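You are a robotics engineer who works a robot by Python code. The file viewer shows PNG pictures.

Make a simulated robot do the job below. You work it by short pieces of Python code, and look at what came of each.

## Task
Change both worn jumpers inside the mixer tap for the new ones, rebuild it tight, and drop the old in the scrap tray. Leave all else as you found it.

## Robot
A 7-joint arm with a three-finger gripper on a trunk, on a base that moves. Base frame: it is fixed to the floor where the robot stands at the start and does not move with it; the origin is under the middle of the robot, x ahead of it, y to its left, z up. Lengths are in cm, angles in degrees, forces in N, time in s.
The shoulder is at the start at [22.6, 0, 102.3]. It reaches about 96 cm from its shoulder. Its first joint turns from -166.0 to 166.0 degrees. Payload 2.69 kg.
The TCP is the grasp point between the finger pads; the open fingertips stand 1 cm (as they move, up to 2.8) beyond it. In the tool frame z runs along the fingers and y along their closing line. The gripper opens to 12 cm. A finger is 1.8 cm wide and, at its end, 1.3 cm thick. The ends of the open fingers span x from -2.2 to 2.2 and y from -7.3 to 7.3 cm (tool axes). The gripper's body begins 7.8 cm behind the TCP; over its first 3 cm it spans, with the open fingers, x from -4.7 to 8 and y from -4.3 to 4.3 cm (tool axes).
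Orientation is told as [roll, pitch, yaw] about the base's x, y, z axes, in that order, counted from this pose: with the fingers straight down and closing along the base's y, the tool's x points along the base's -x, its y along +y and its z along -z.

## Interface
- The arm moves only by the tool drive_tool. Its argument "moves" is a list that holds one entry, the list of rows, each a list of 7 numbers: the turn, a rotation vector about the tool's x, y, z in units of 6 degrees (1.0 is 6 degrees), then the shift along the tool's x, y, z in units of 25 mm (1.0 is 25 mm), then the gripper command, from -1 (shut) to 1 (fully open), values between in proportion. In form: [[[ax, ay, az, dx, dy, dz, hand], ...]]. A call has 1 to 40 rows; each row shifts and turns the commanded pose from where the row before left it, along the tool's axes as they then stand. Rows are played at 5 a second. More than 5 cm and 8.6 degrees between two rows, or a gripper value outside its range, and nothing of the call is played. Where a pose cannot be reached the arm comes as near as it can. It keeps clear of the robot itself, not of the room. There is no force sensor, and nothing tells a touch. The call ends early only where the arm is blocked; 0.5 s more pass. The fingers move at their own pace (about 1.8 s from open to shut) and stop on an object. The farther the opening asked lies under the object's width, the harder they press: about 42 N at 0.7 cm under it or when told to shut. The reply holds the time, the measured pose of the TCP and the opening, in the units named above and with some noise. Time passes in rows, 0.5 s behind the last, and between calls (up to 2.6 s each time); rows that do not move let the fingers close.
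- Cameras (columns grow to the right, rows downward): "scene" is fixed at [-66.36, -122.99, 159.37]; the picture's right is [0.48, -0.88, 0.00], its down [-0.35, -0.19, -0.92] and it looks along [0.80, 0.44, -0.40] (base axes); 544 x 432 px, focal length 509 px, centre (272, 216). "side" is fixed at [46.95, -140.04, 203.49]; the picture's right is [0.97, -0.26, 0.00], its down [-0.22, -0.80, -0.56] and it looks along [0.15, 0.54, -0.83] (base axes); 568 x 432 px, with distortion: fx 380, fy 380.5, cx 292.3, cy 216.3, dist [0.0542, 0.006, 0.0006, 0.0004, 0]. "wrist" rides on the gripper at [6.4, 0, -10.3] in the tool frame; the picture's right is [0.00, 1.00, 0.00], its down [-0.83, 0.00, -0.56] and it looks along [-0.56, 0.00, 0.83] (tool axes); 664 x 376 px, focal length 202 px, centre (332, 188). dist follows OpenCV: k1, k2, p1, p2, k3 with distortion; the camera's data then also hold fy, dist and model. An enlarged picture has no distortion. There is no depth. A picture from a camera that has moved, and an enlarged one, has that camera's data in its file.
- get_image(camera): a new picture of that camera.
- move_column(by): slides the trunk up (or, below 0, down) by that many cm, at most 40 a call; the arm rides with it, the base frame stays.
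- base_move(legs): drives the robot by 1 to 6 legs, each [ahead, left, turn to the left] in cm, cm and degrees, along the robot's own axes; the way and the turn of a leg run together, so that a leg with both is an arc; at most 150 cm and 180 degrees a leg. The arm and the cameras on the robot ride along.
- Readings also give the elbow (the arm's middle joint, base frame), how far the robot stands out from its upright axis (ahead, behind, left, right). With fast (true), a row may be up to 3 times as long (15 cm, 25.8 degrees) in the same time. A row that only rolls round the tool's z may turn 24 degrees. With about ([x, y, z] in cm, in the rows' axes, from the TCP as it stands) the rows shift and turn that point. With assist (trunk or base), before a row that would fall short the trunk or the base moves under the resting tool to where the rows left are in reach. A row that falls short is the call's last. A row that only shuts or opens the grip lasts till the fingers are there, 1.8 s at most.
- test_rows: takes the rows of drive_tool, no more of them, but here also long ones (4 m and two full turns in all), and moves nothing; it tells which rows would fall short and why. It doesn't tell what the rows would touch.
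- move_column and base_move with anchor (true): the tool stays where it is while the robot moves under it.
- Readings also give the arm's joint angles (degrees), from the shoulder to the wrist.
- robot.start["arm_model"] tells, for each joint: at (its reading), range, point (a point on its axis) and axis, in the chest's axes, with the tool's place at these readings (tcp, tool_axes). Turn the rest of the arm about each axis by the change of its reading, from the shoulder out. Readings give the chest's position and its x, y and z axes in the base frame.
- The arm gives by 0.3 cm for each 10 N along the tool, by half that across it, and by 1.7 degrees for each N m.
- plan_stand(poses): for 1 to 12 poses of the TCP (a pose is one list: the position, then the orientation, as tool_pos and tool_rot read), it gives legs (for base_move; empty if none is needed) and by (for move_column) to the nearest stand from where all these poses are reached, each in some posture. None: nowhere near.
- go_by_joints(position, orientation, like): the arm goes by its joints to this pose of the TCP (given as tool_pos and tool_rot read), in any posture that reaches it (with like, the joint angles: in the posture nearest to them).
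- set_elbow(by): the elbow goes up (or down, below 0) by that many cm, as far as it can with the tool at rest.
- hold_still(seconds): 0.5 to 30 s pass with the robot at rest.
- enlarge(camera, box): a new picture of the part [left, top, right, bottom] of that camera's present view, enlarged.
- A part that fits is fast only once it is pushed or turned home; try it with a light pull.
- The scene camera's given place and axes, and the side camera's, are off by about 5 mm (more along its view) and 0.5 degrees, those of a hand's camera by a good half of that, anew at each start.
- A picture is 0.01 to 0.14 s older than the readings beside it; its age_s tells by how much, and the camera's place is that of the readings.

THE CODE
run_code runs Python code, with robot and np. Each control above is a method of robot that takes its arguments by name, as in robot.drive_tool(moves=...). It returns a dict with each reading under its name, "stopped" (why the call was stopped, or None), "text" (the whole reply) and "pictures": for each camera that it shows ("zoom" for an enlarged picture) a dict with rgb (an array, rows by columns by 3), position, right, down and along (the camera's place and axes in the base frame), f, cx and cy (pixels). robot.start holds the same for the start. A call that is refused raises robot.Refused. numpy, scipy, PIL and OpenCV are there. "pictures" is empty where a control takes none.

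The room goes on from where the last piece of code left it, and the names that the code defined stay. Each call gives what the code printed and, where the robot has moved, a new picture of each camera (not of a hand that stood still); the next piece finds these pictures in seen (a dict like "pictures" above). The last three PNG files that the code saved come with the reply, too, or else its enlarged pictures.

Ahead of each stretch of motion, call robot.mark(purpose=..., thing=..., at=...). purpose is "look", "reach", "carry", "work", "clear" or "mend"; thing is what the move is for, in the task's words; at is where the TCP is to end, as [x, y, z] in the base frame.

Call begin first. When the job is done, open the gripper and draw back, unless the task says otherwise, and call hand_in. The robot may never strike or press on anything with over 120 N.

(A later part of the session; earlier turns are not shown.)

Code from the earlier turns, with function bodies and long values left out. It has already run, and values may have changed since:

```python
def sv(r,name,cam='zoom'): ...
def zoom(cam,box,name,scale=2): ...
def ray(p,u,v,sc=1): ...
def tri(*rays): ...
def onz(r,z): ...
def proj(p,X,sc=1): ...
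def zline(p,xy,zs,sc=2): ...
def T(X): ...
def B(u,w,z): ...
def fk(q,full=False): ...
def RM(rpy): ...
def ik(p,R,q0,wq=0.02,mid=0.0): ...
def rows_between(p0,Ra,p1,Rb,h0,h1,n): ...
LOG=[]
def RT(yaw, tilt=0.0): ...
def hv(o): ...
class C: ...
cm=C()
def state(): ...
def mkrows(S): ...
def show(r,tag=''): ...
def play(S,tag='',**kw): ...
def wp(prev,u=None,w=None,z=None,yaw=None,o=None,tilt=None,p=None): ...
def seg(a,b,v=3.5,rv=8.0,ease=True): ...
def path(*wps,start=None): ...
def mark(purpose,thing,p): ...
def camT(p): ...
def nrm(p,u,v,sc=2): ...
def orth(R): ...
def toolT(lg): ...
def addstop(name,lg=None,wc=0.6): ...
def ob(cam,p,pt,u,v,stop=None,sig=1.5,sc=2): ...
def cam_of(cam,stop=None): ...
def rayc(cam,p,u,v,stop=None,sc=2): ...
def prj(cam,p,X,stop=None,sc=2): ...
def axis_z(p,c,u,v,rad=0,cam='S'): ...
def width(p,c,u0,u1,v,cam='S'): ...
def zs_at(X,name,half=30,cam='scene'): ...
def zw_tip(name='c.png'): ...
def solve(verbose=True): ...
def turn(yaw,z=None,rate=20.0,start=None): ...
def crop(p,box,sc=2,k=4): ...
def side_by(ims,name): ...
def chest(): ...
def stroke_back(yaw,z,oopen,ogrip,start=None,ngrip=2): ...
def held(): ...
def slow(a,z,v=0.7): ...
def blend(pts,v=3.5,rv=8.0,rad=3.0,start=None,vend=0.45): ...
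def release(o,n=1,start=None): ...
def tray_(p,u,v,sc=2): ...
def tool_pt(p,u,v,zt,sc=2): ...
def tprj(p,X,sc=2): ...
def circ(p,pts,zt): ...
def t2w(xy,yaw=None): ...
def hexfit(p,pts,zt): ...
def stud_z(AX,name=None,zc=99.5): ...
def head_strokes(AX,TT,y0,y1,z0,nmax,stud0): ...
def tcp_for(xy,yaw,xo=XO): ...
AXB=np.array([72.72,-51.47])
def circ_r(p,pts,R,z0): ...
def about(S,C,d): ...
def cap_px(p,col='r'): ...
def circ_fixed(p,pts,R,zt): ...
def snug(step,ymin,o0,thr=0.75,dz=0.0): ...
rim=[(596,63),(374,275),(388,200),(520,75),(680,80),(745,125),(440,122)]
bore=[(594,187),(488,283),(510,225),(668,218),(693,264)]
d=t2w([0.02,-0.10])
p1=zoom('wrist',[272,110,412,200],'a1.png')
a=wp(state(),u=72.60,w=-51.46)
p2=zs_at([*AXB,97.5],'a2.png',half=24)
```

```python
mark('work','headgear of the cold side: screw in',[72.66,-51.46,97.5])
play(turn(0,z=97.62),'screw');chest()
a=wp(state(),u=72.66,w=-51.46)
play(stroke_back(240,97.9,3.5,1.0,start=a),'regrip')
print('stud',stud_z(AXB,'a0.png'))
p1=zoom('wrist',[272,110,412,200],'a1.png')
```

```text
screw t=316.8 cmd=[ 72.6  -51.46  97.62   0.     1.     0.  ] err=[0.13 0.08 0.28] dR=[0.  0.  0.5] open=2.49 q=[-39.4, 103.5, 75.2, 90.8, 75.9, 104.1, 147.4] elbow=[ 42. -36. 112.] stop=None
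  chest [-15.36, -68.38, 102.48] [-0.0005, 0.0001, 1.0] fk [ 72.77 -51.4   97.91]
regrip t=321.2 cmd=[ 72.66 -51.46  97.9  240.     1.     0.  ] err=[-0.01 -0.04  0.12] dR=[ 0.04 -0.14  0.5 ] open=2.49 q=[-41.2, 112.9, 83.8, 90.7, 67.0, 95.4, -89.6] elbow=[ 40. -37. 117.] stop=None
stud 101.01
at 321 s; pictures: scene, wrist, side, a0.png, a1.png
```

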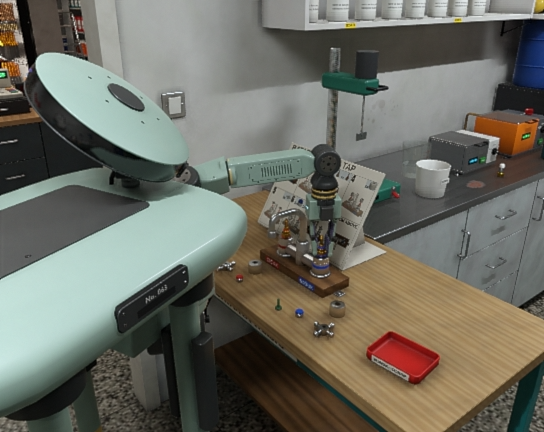

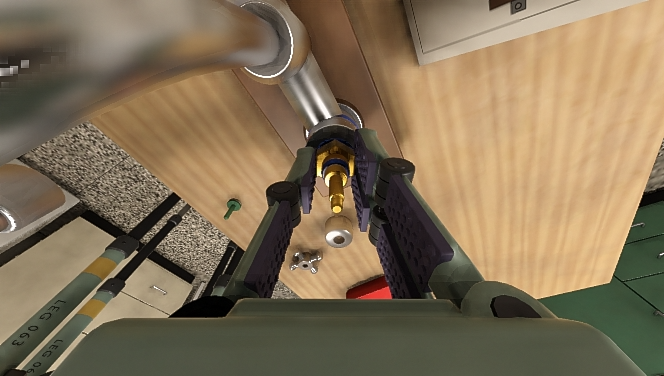

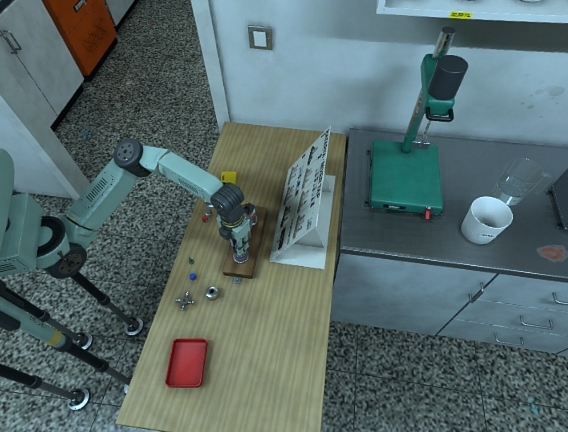

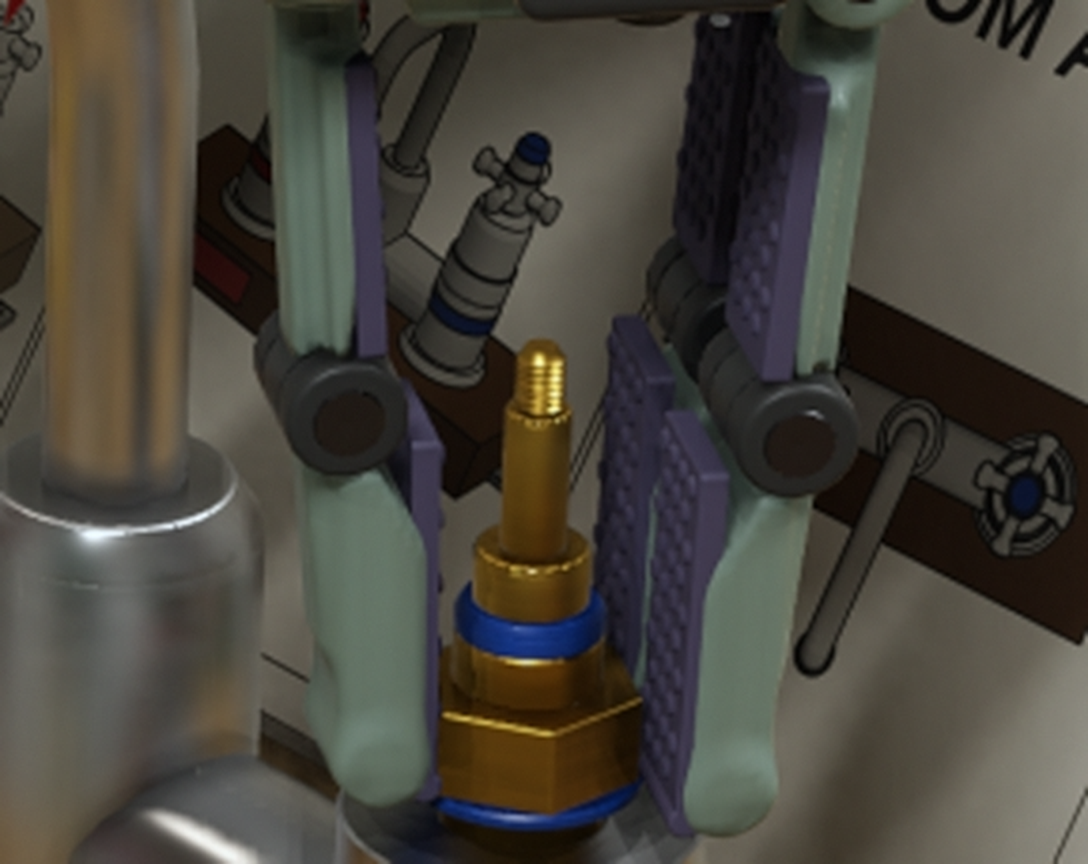

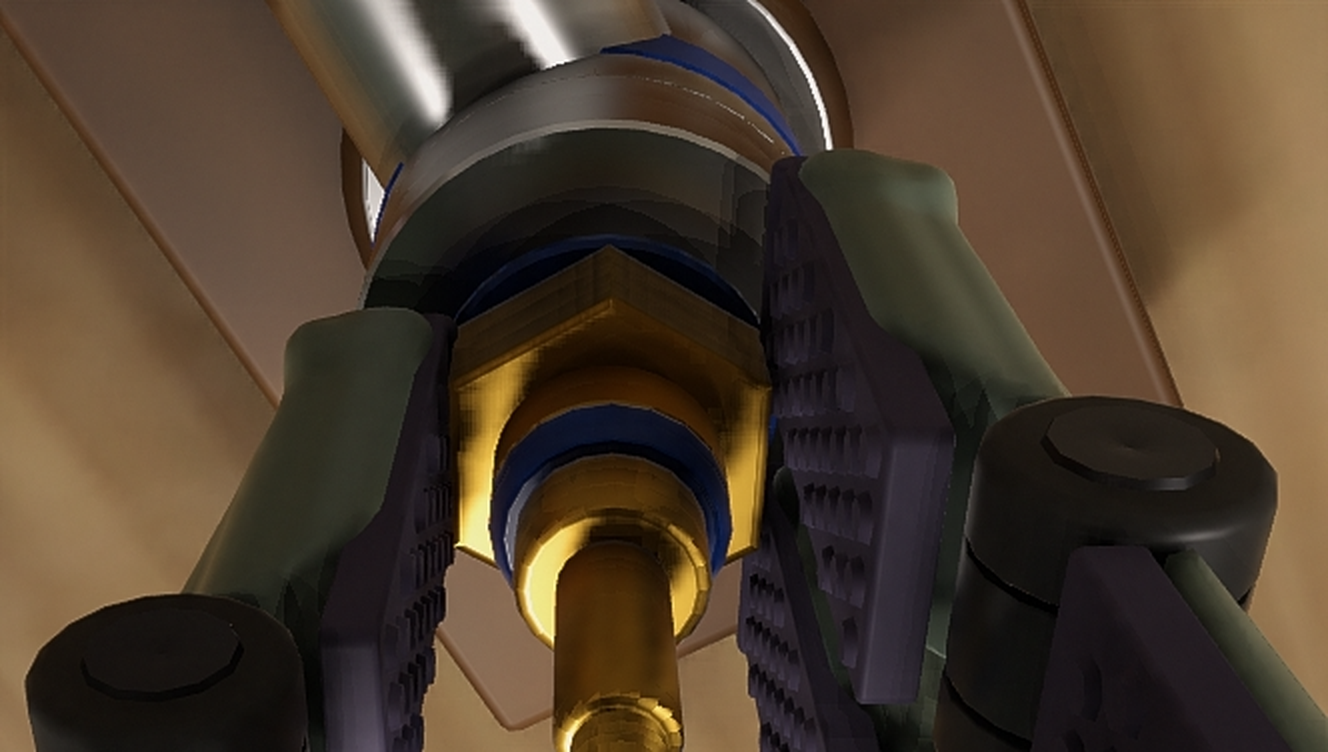

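```python
for zend,zg in [(97.70,97.78),(97.58,97.66),(97.47,97.54)]:
    S=turn(0,z=zend);S+=stroke_back(240,zg,3.5,1.0,start=S[-1])
    play(S,'stroke');print('stud',stud_z(AXB,'a0.png'))
p1=zoom('wrist',[272,110,412,200],'a1.png')
```

```text
stroke t=328.3 cmd=[ 72.66 -51.46  97.78 240.     1.     0.  ] err=[ 0.09 -0.03 -0.04] dR=[0.05 0.09 0.  ] open=2.49 q=[-41.1, 113.5, 84.8, 90.8, 66.5, 94.6, -89.0] elbow=[ 40. -37. 117.] stop=None
stud 100.9
stroke t=335.5 cmd=[ 72.66 -51.46  97.66 240.     1.     0.  ] err=[0.17 0.12 0.09] dR=[ 0.04 -0.14  0.5 ] open=2.49 q=[-41.0, 112.3, 83.8, 90.7, 67.6, 95.5, -89.7] elbow=[ 40. -37. 116.] stop=None
stud 100.78
stroke t=342.7 cmd=[ 72.66 -51.46  97.54 240.     1.     0.  ] err=[ 0.22 -0.04 -0.05] dR=[ 0.22 -0.01  0.6 ] open=2.49 q=[-41.1, 113.2, 84.8, 91.0, 66.8, 94.5, -89.5] elbow=[ 40. -37. 117.] stop=None
stud 100.66
at 343 s; pictures: scene, wrist, side, a0.png, a1.png
```

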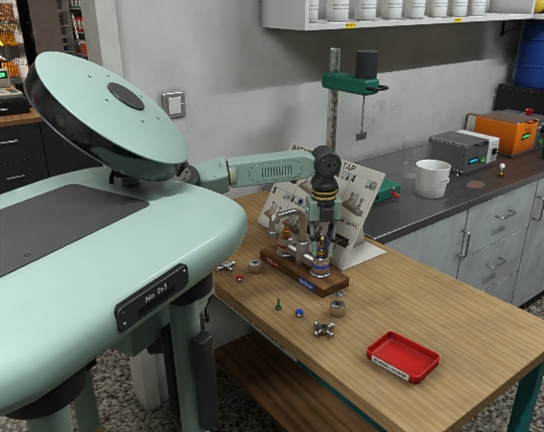

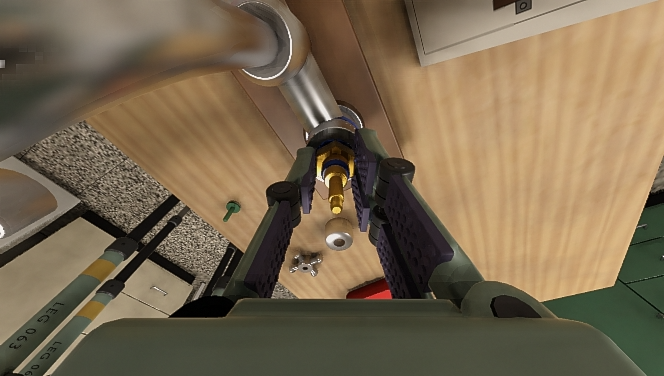

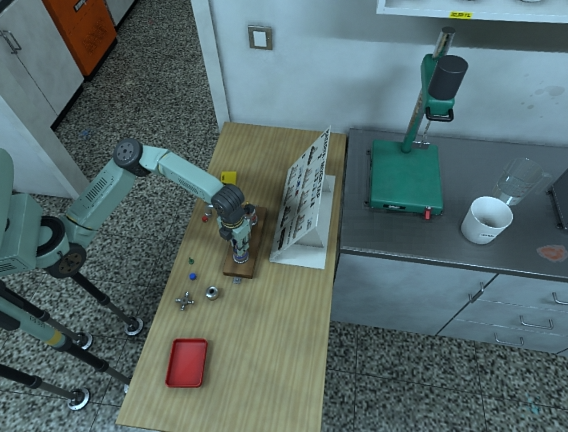

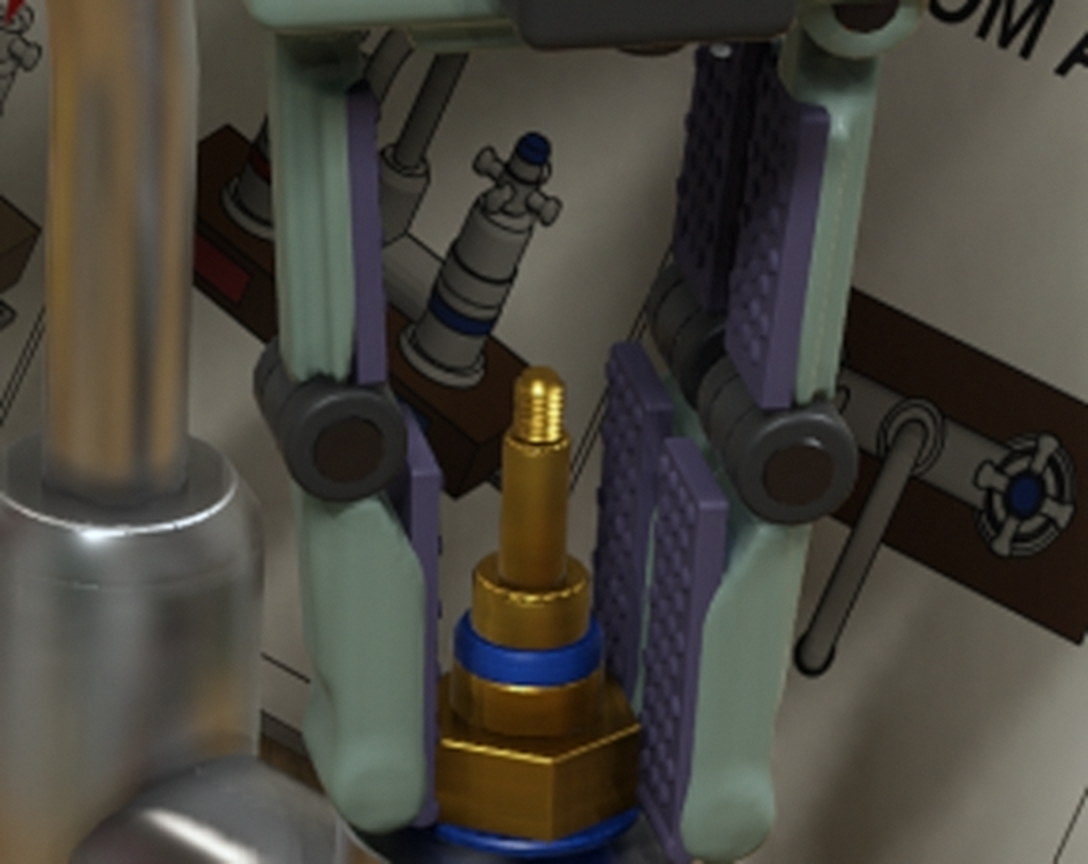

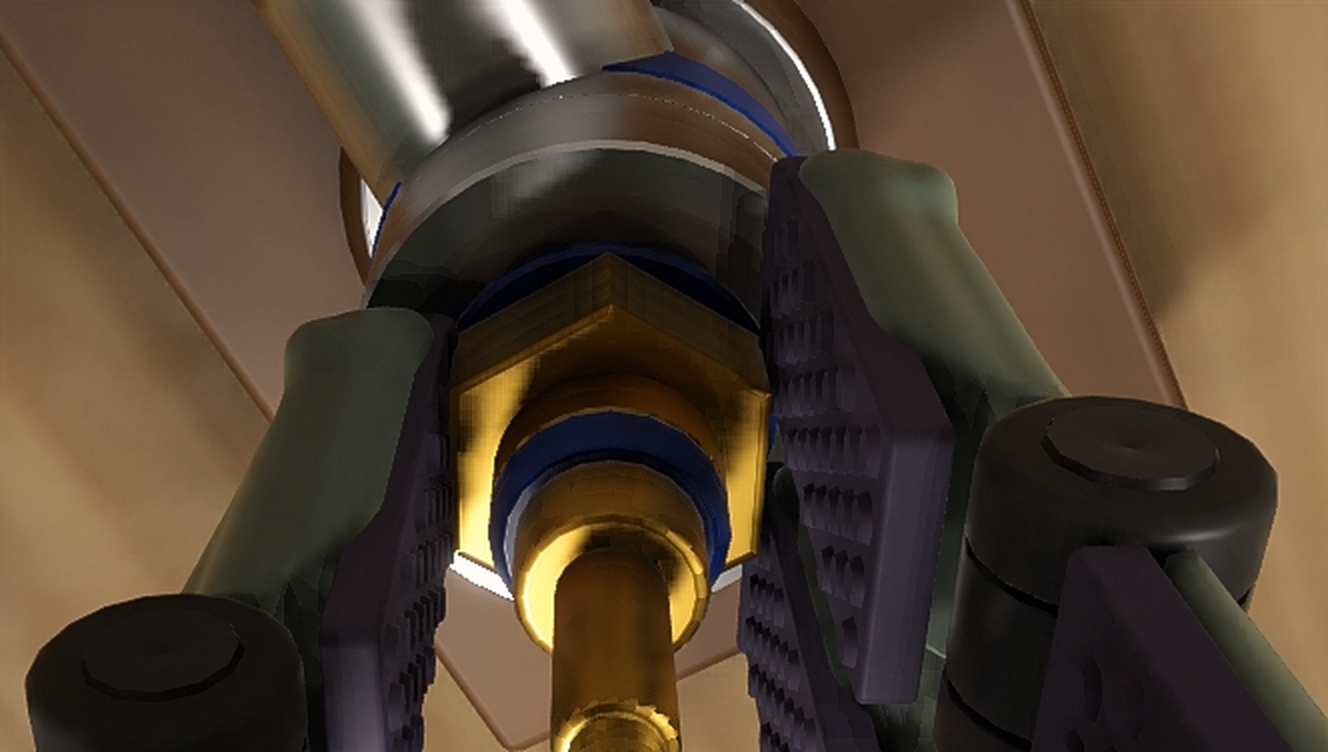

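```python
S=turn(134,z=97.48);S+=seg(S[-1],wp(S[-1],yaw=119),rv=7.5,ease=False)
play(S,'screw')
n=0
while LOG[-1]['dR'][2]<1.5 and LOG[-1]['o']<2.52 and n<4:
    play(turn(cm.yaw-4,rate=4),'nip');n+=1
p1=zoom('wrist',[272,110,412,200],'a1.png')
```

```text
screw t=344.9 cmd=[ 72.66 -51.46  97.48 119.     1.     0.  ] err=[ 0.2   0.09 -0.02] dR=[-0.21 -0.23  0.5 ] open=2.49 q=[-40.2, 105.8, 77.7, 91.0, 73.6, 101.3, 29.0] elbow=[ 41. -36. 113.] stop=None
nip t=345.4 cmd=[ 72.66 -51.46  97.48 115.     1.     0.  ] err=[ 0.18  0.12 -0.02] dR=[-0.23 -0.22  2.  ] open=2.55 q=[-40.2, 105.6, 77.5, 91.0, 73.8, 101.5, 31.5] elbow=[ 41. -36. 112.] stop=None
at 345 s; pictures: scene, wrist, side, a1.png
```

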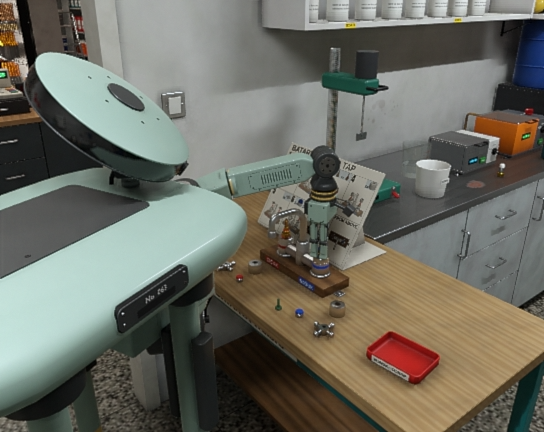

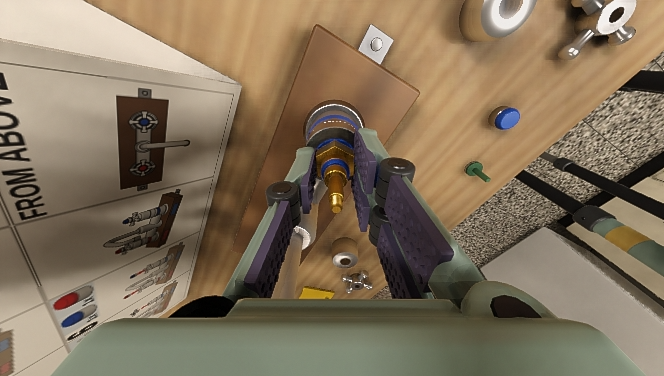

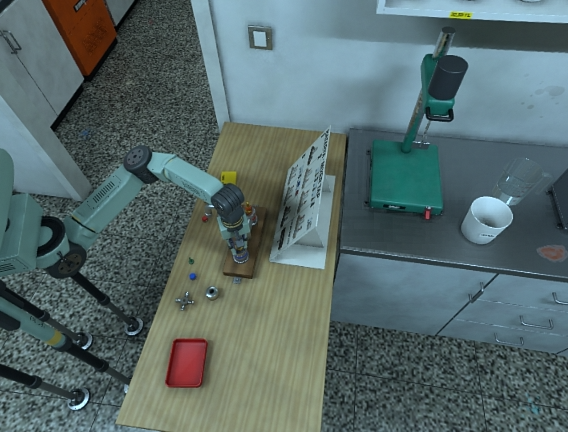

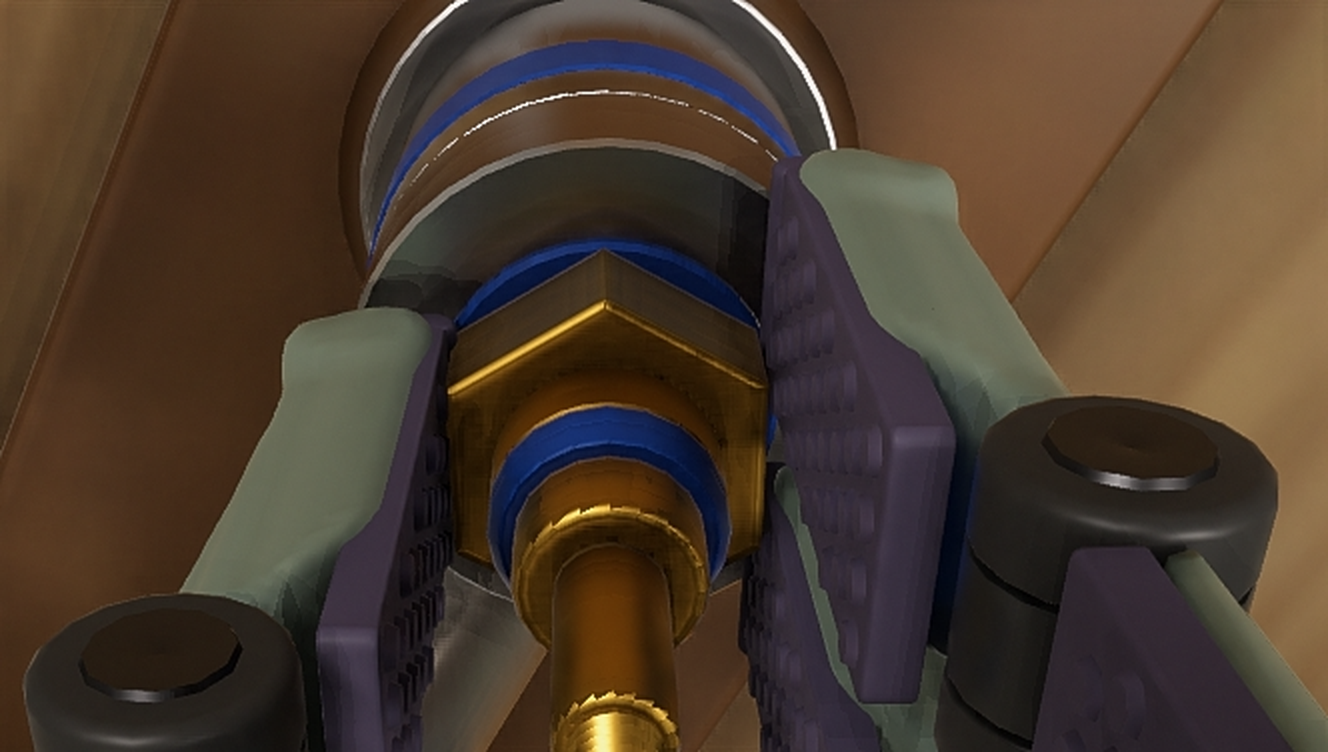

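```python
mark('clear','headgear of the cold side',[72.66,-51.46,104])
play(release(3.8,2),'open')
mark('reach','cover of the cold side',[66.05,-65.05,89.44])
S=blend([dict(z=99.0),dict(z=104.6,yaw=135,o=5.2),dict(u=66.05,w=-65.05,z=99.5,yaw=205),dict(z=93.5,yaw=222),dict(z=89.44)],v=3.4,rv=8.3,rad=2.5)
print(np.array(S).round(1)[:,:5])
play(S,'cover_pre')
p1=zoom('wrist',[252,95,422,200],'a1.png')
p2=zs_at([66.1,-65.05,88.5],'a2.png',half=24)
print('stud',stud_z(AXB,'a0.png'))
```

```text
open t=346.3 cmd=[ 72.66 -51.46  97.48 115.     3.8    0.  ] err=[ 0.16  0.14 -0.08] dR=[-0.14 -0.18  0.5 ] open=3.86 q=[-40.2, 105.4, 77.4, 91.1, 74.0, 101.6, 33.0] elbow=[ 41. -36. 113.] stop=None
[[ 72.7 -51.5  98.9 116.    3.8]
 [ 72.7 -51.5 101.5 123.9   5.2]
 [ 72.6 -51.7 103.3 131.9   5.2]
 [ 72.1 -52.5 104.  139.8   5.2]
 [ 71.5 -53.9 103.7 147.8   5.2]
 [ 70.7 -55.5 103.1 155.8   5.2]
 [ 69.9 -57.  102.5 163.7   5.2]
 [ 69.2 -58.6 101.9 171.7   5.2]
 [ 68.4 -60.1 101.3 179.7   5.2]
 [ 67.7 -61.7 100.8 187.7   5.2]
 [ 66.9 -63.2 100.2 195.6   5.2]
 [ 66.3 -64.5  99.1 203.6   5.2]
 [ 66.1 -65.   97.2 211.6   5.2]
 [ 66.  -65.   94.2 219.3   5.2]
 [ 66.  -65.   90.9 222.    5.2]
 [ 66.  -65.   89.4 222.    5.2]]
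cover_pre t=349.9 cmd=[ 66.05 -65.05  89.44 222.     5.2    0.  ] err=[ 0.38 -0.01 -0.04] dR=[ 0.05 -0.36  0.2 ] open=5.2 q=[-36.3, 108.2, 85.3, 113.7, 71.7, 86.7, -97.2] elbow=[ 43. -38. 114.] stop=None
stud 100.59
at 350 s; pictures: scene, wrist, side, a1.png, a2.png, a0.png
```

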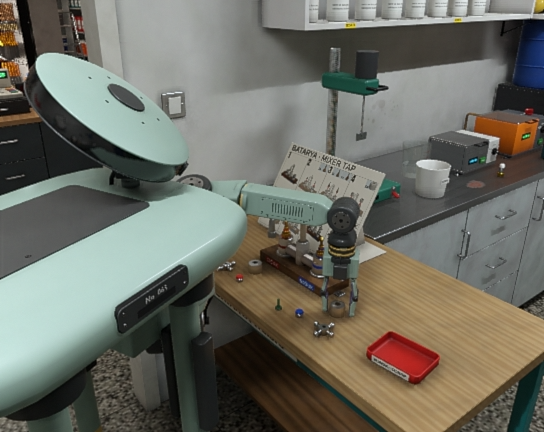

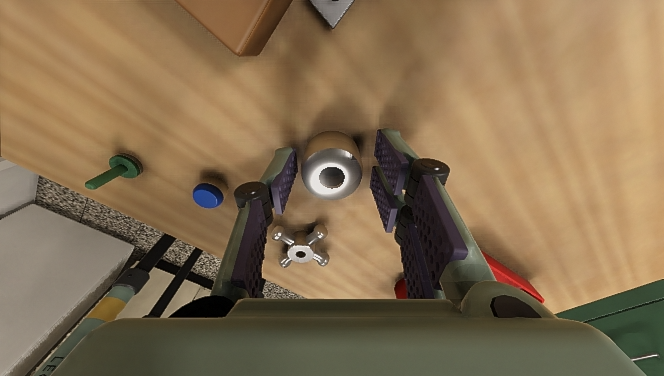

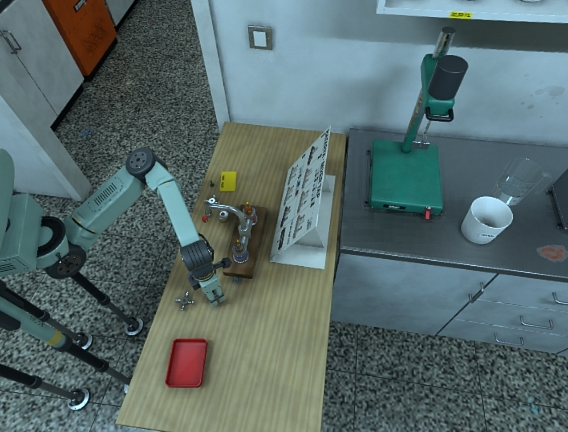

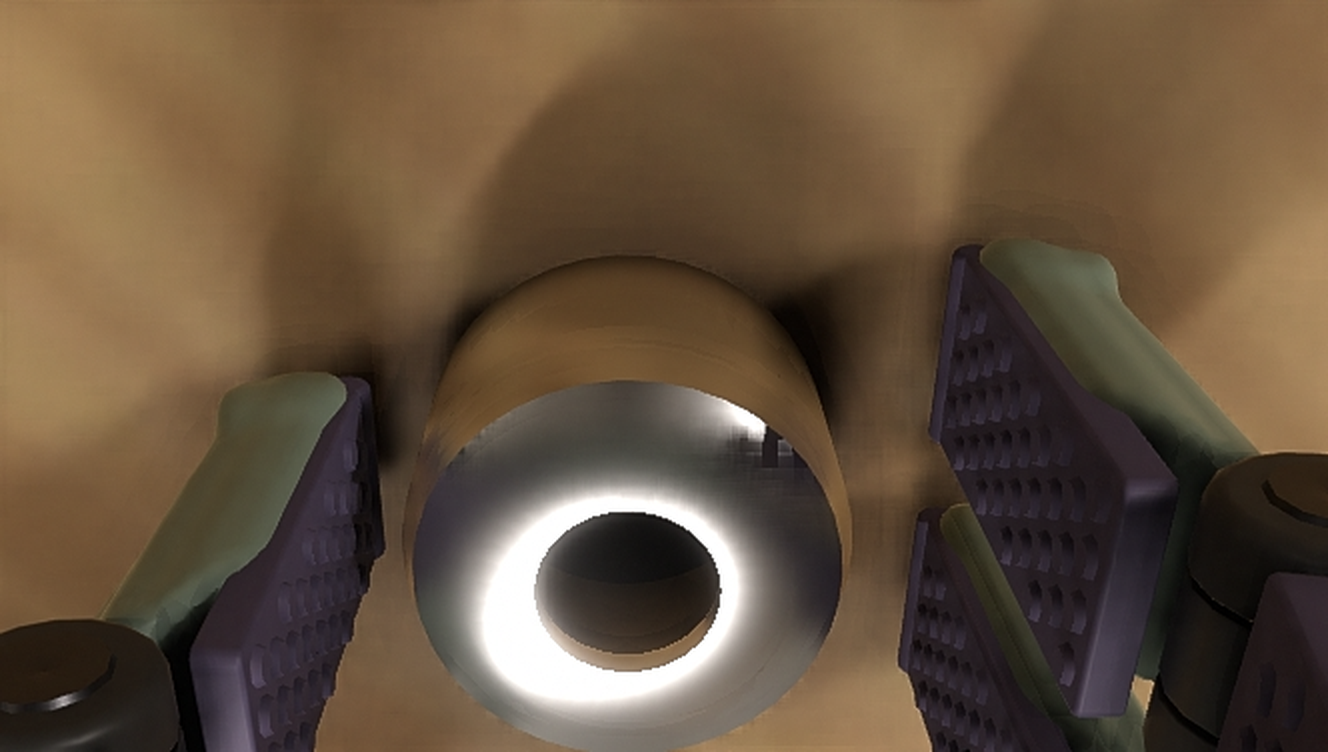

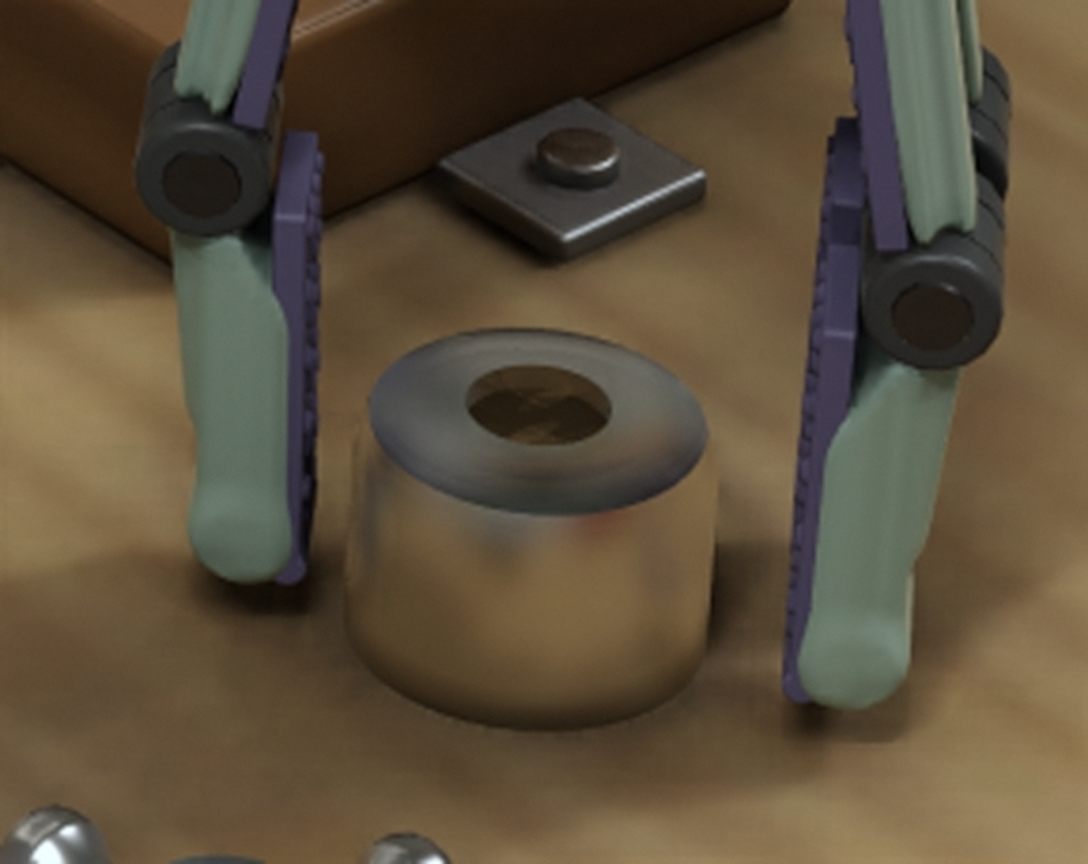

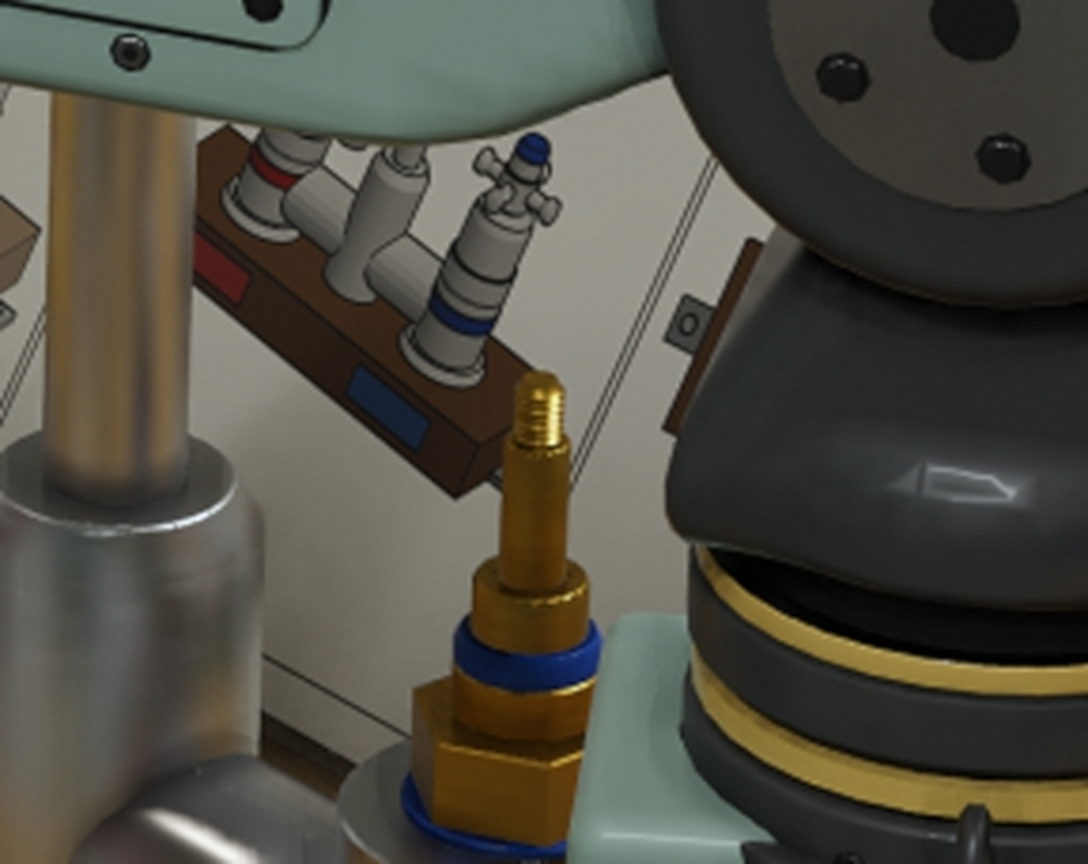

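```python
hole=[(628,512),(535,590),(628,671),(721,590)]
c,rr=circ(p1,hole,0.28);print(c,rr, circ(p1,[(628,380),(414,572),(842,572)],0.6))
d=t2w([c[0]+0.0,c[1]]);a=wp(state(),u=cm.p[0]+d[0],w=cm.p[1]+d[1])
play([a,wp(a,o=2.9),wp(a,o=2.9)],'grip')
p1=zoom('wrist',[252,95,422,200],'a1.png')
```

```text
[-0.2  -0.23] 0.7910226318309106 (array([-0.26, -0.23]), np.float64(1.8667767844459546))
grip t=351.2 cmd=[ 65.74 -65.01  89.44 222.     2.9    0.  ] err=[ 0.29 -0.03 -0.08] dR=[-0.02 -0.42  0.2 ] open=3.88 q=[-36.8, 108.2, 85.2, 114.4, 71.7, 86.5, -97.4] elbow=[ 43. -38. 114.] stop=None
at 351 s; pictures: scene, wrist, side, a1.png
```

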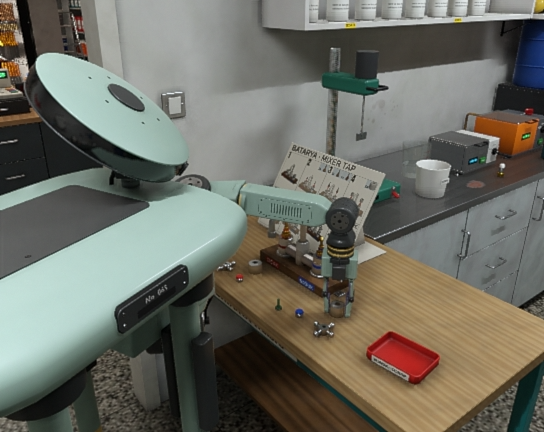

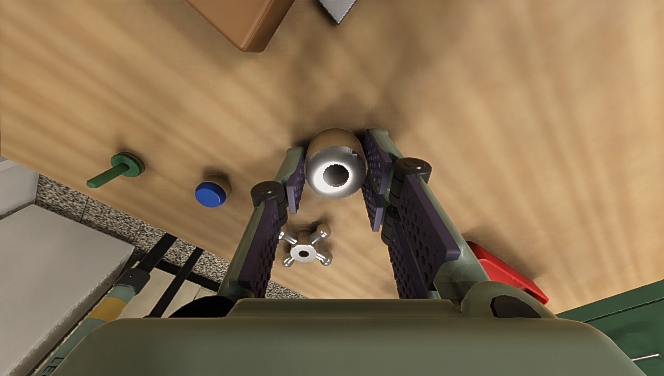

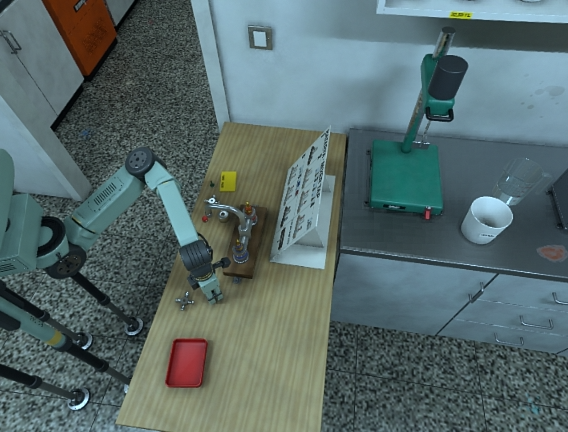

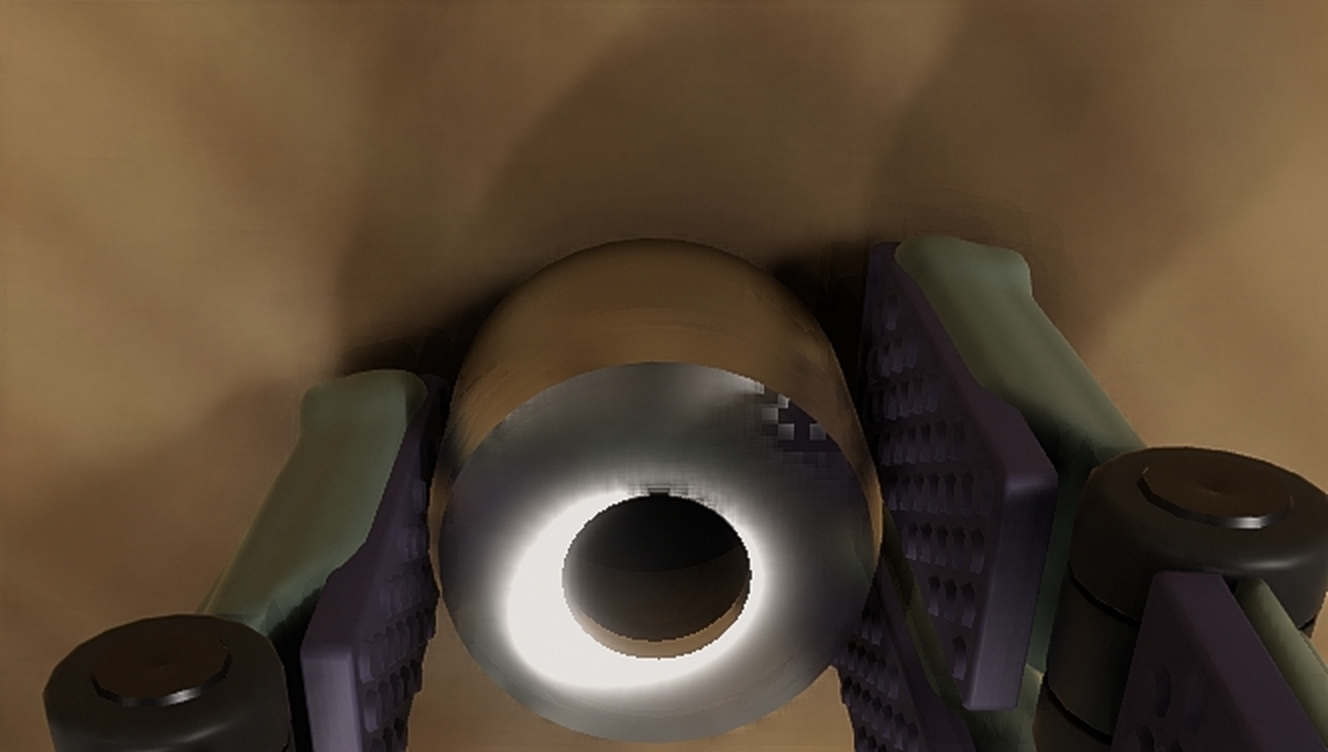

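```python
mark('carry','cover of the cold side',[72.62,-51.47,97.8])
S=blend([dict(z=99),dict(u=68,w=-60.5,z=105.4),dict(u=72.60,w=-51.47,z=105.2),dict(z=100.0)],v=3.2,rad=2.0)
print(np.array(S).round(1)[:,:4])
play(S,'cover_over')
p1=zoom('wrist',[252,95,422,200],'a1.png')
p2=zs_at([*AXB,97.5],'a2.png',half=24)
```

```text
[[ 65.7 -65.   90.8 222. ]
 [ 65.7 -65.   93.7 222. ]
 [ 65.7 -65.   96.6 222. ]
 [ 66.  -64.5  99.4 222. ]
 [ 66.7 -63.  101.8 222. ]
 [ 67.6 -61.4 104.1 222. ]
 [ 68.7 -59.1 105.3 222. ]
 [ 70.  -56.5 105.3 222. ]
 [ 71.4 -53.9 105.3 222. ]
 [ 72.5 -51.6 104.2 222. ]
 [ 72.6 -51.5 101.3 222. ]
 [ 72.6 -51.5 100.  222. ]]
cover_over t=354.0 cmd=[ 72.6  -51.47 100.   222.     2.9    0.  ] err=[ 0.17 -0.06  0.03] dR=[ 0.14 -0.01  0.2 ] open=3.88 q=[-40.2, 110.9, 79.3, 89.0, 69.1, 100.4, -72.2] elbow=[ 41. -37. 116.] stop=None
at 354 s; pictures: scene, wrist, side, a1.png, a2.png
```

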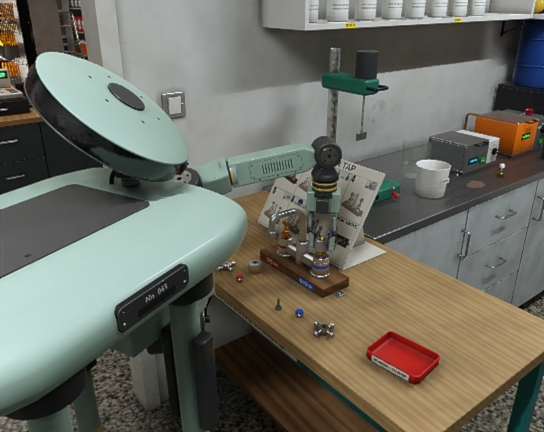

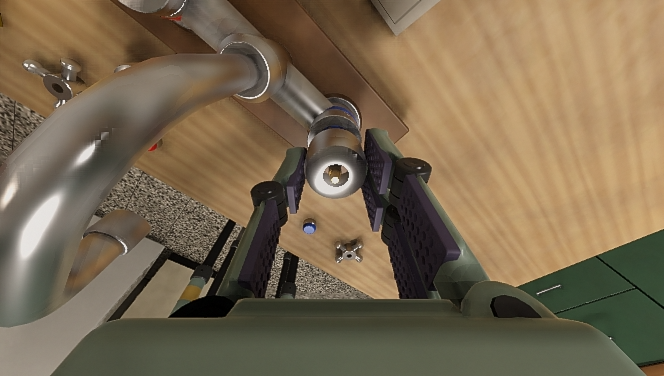

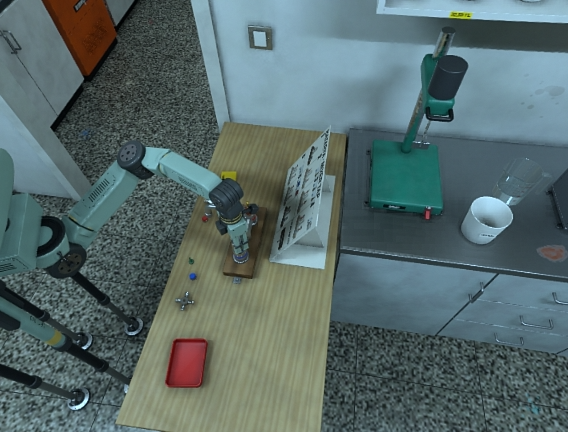

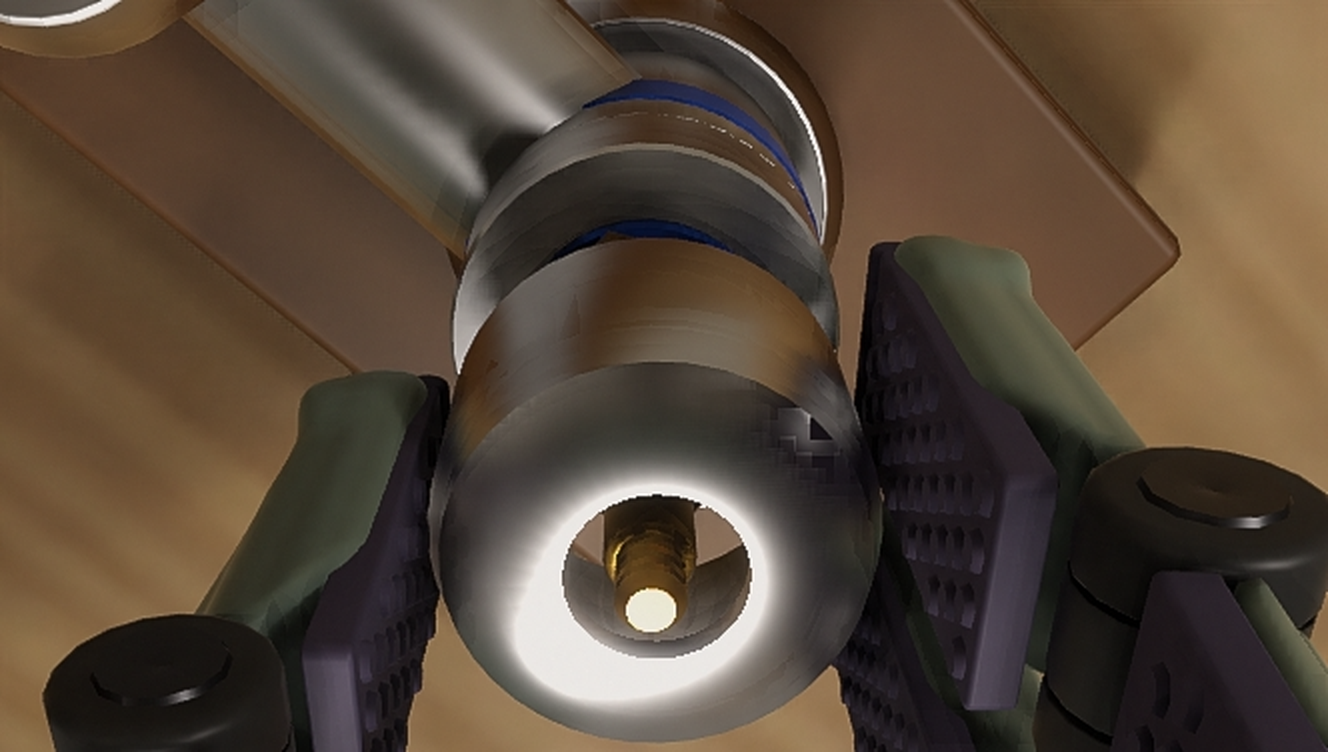

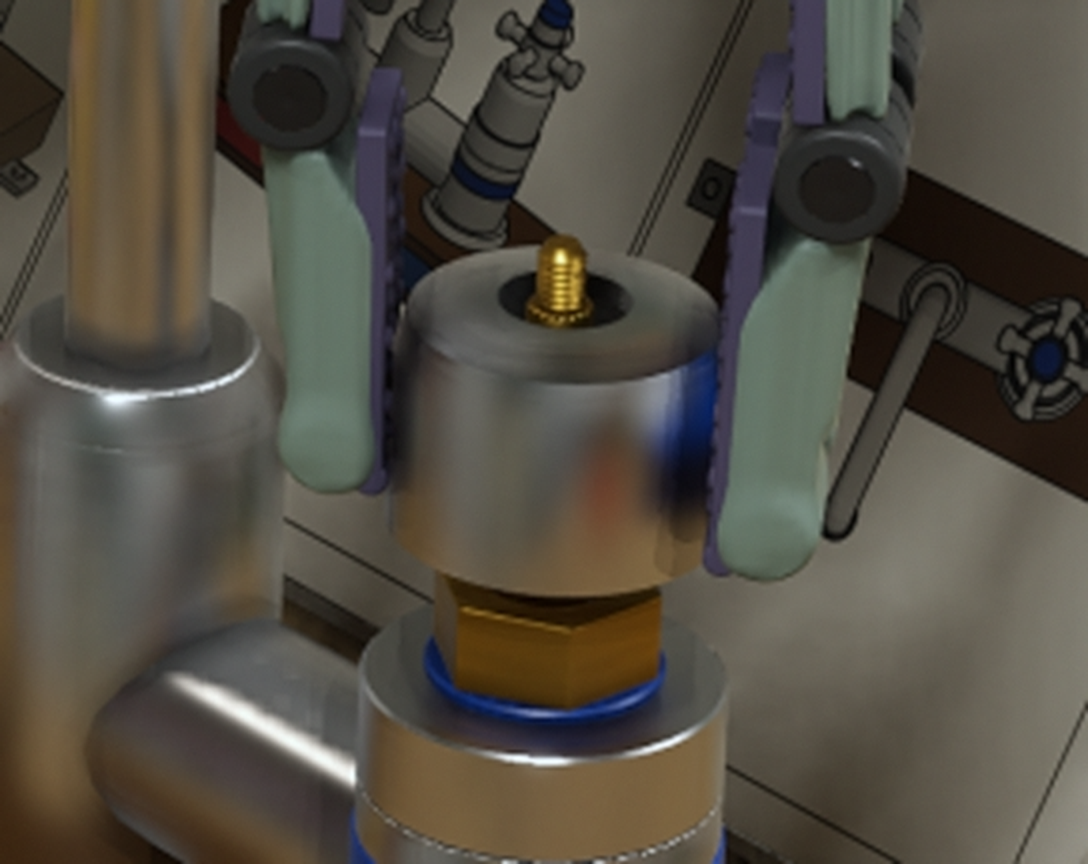

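```python
ch,_=circ(p1,[(657,495),(562,575),(657,658),(752,575)],0.28)
cs=tool_pt(p1,651,610,-0.5)[:2];cb,rb=circ(p1,[(645,143),(451,320),(836,320),(490,215),(790,210)],5.2)
print(ch,cs,cb,rb)
e=(cs+cb)/2-ch;print('shift',e)
d=t2w(np.clip(e,-0.15,0.15));a=wp(state(),u=cm.p[0]+d[0],w=cm.p[1]+d[1],z=99.6)
mark('work','cover of the cold side: press home',[a[0],a[1],97.8])
play([a]+slow(a,97.45,v=0.6),'press');chest()
p1=zoom('wrist',[252,95,422,200],'a1.png')
p2=zs_at([*AXB,97.5],'a2.png',half=24)
```

```text
[-0.06  0.01] [ 0.12 -0.05] [ 0.17 -0.07] 2.15853871876575
shift [ 0.2  -0.07]
press t=355.1 cmd=[ 72.66 -51.32  97.45 222.     2.9    0.  ] err=[0.14 0.03 0.42] dR=[-0.01 -0.28  0.3 ] open=3.88 q=[-40.8, 109.2, 80.7, 90.9, 70.6, 98.3, -72.6] elbow=[ 40. -36. 115.] stop=None
  chest [-15.54, -68.47, 102.35] [-0.0011, 0.0002, 1.0] fk [ 72.67 -51.44  97.74]
at 355 s; pictures: scene, wrist, side, a1.png, a2.png
```

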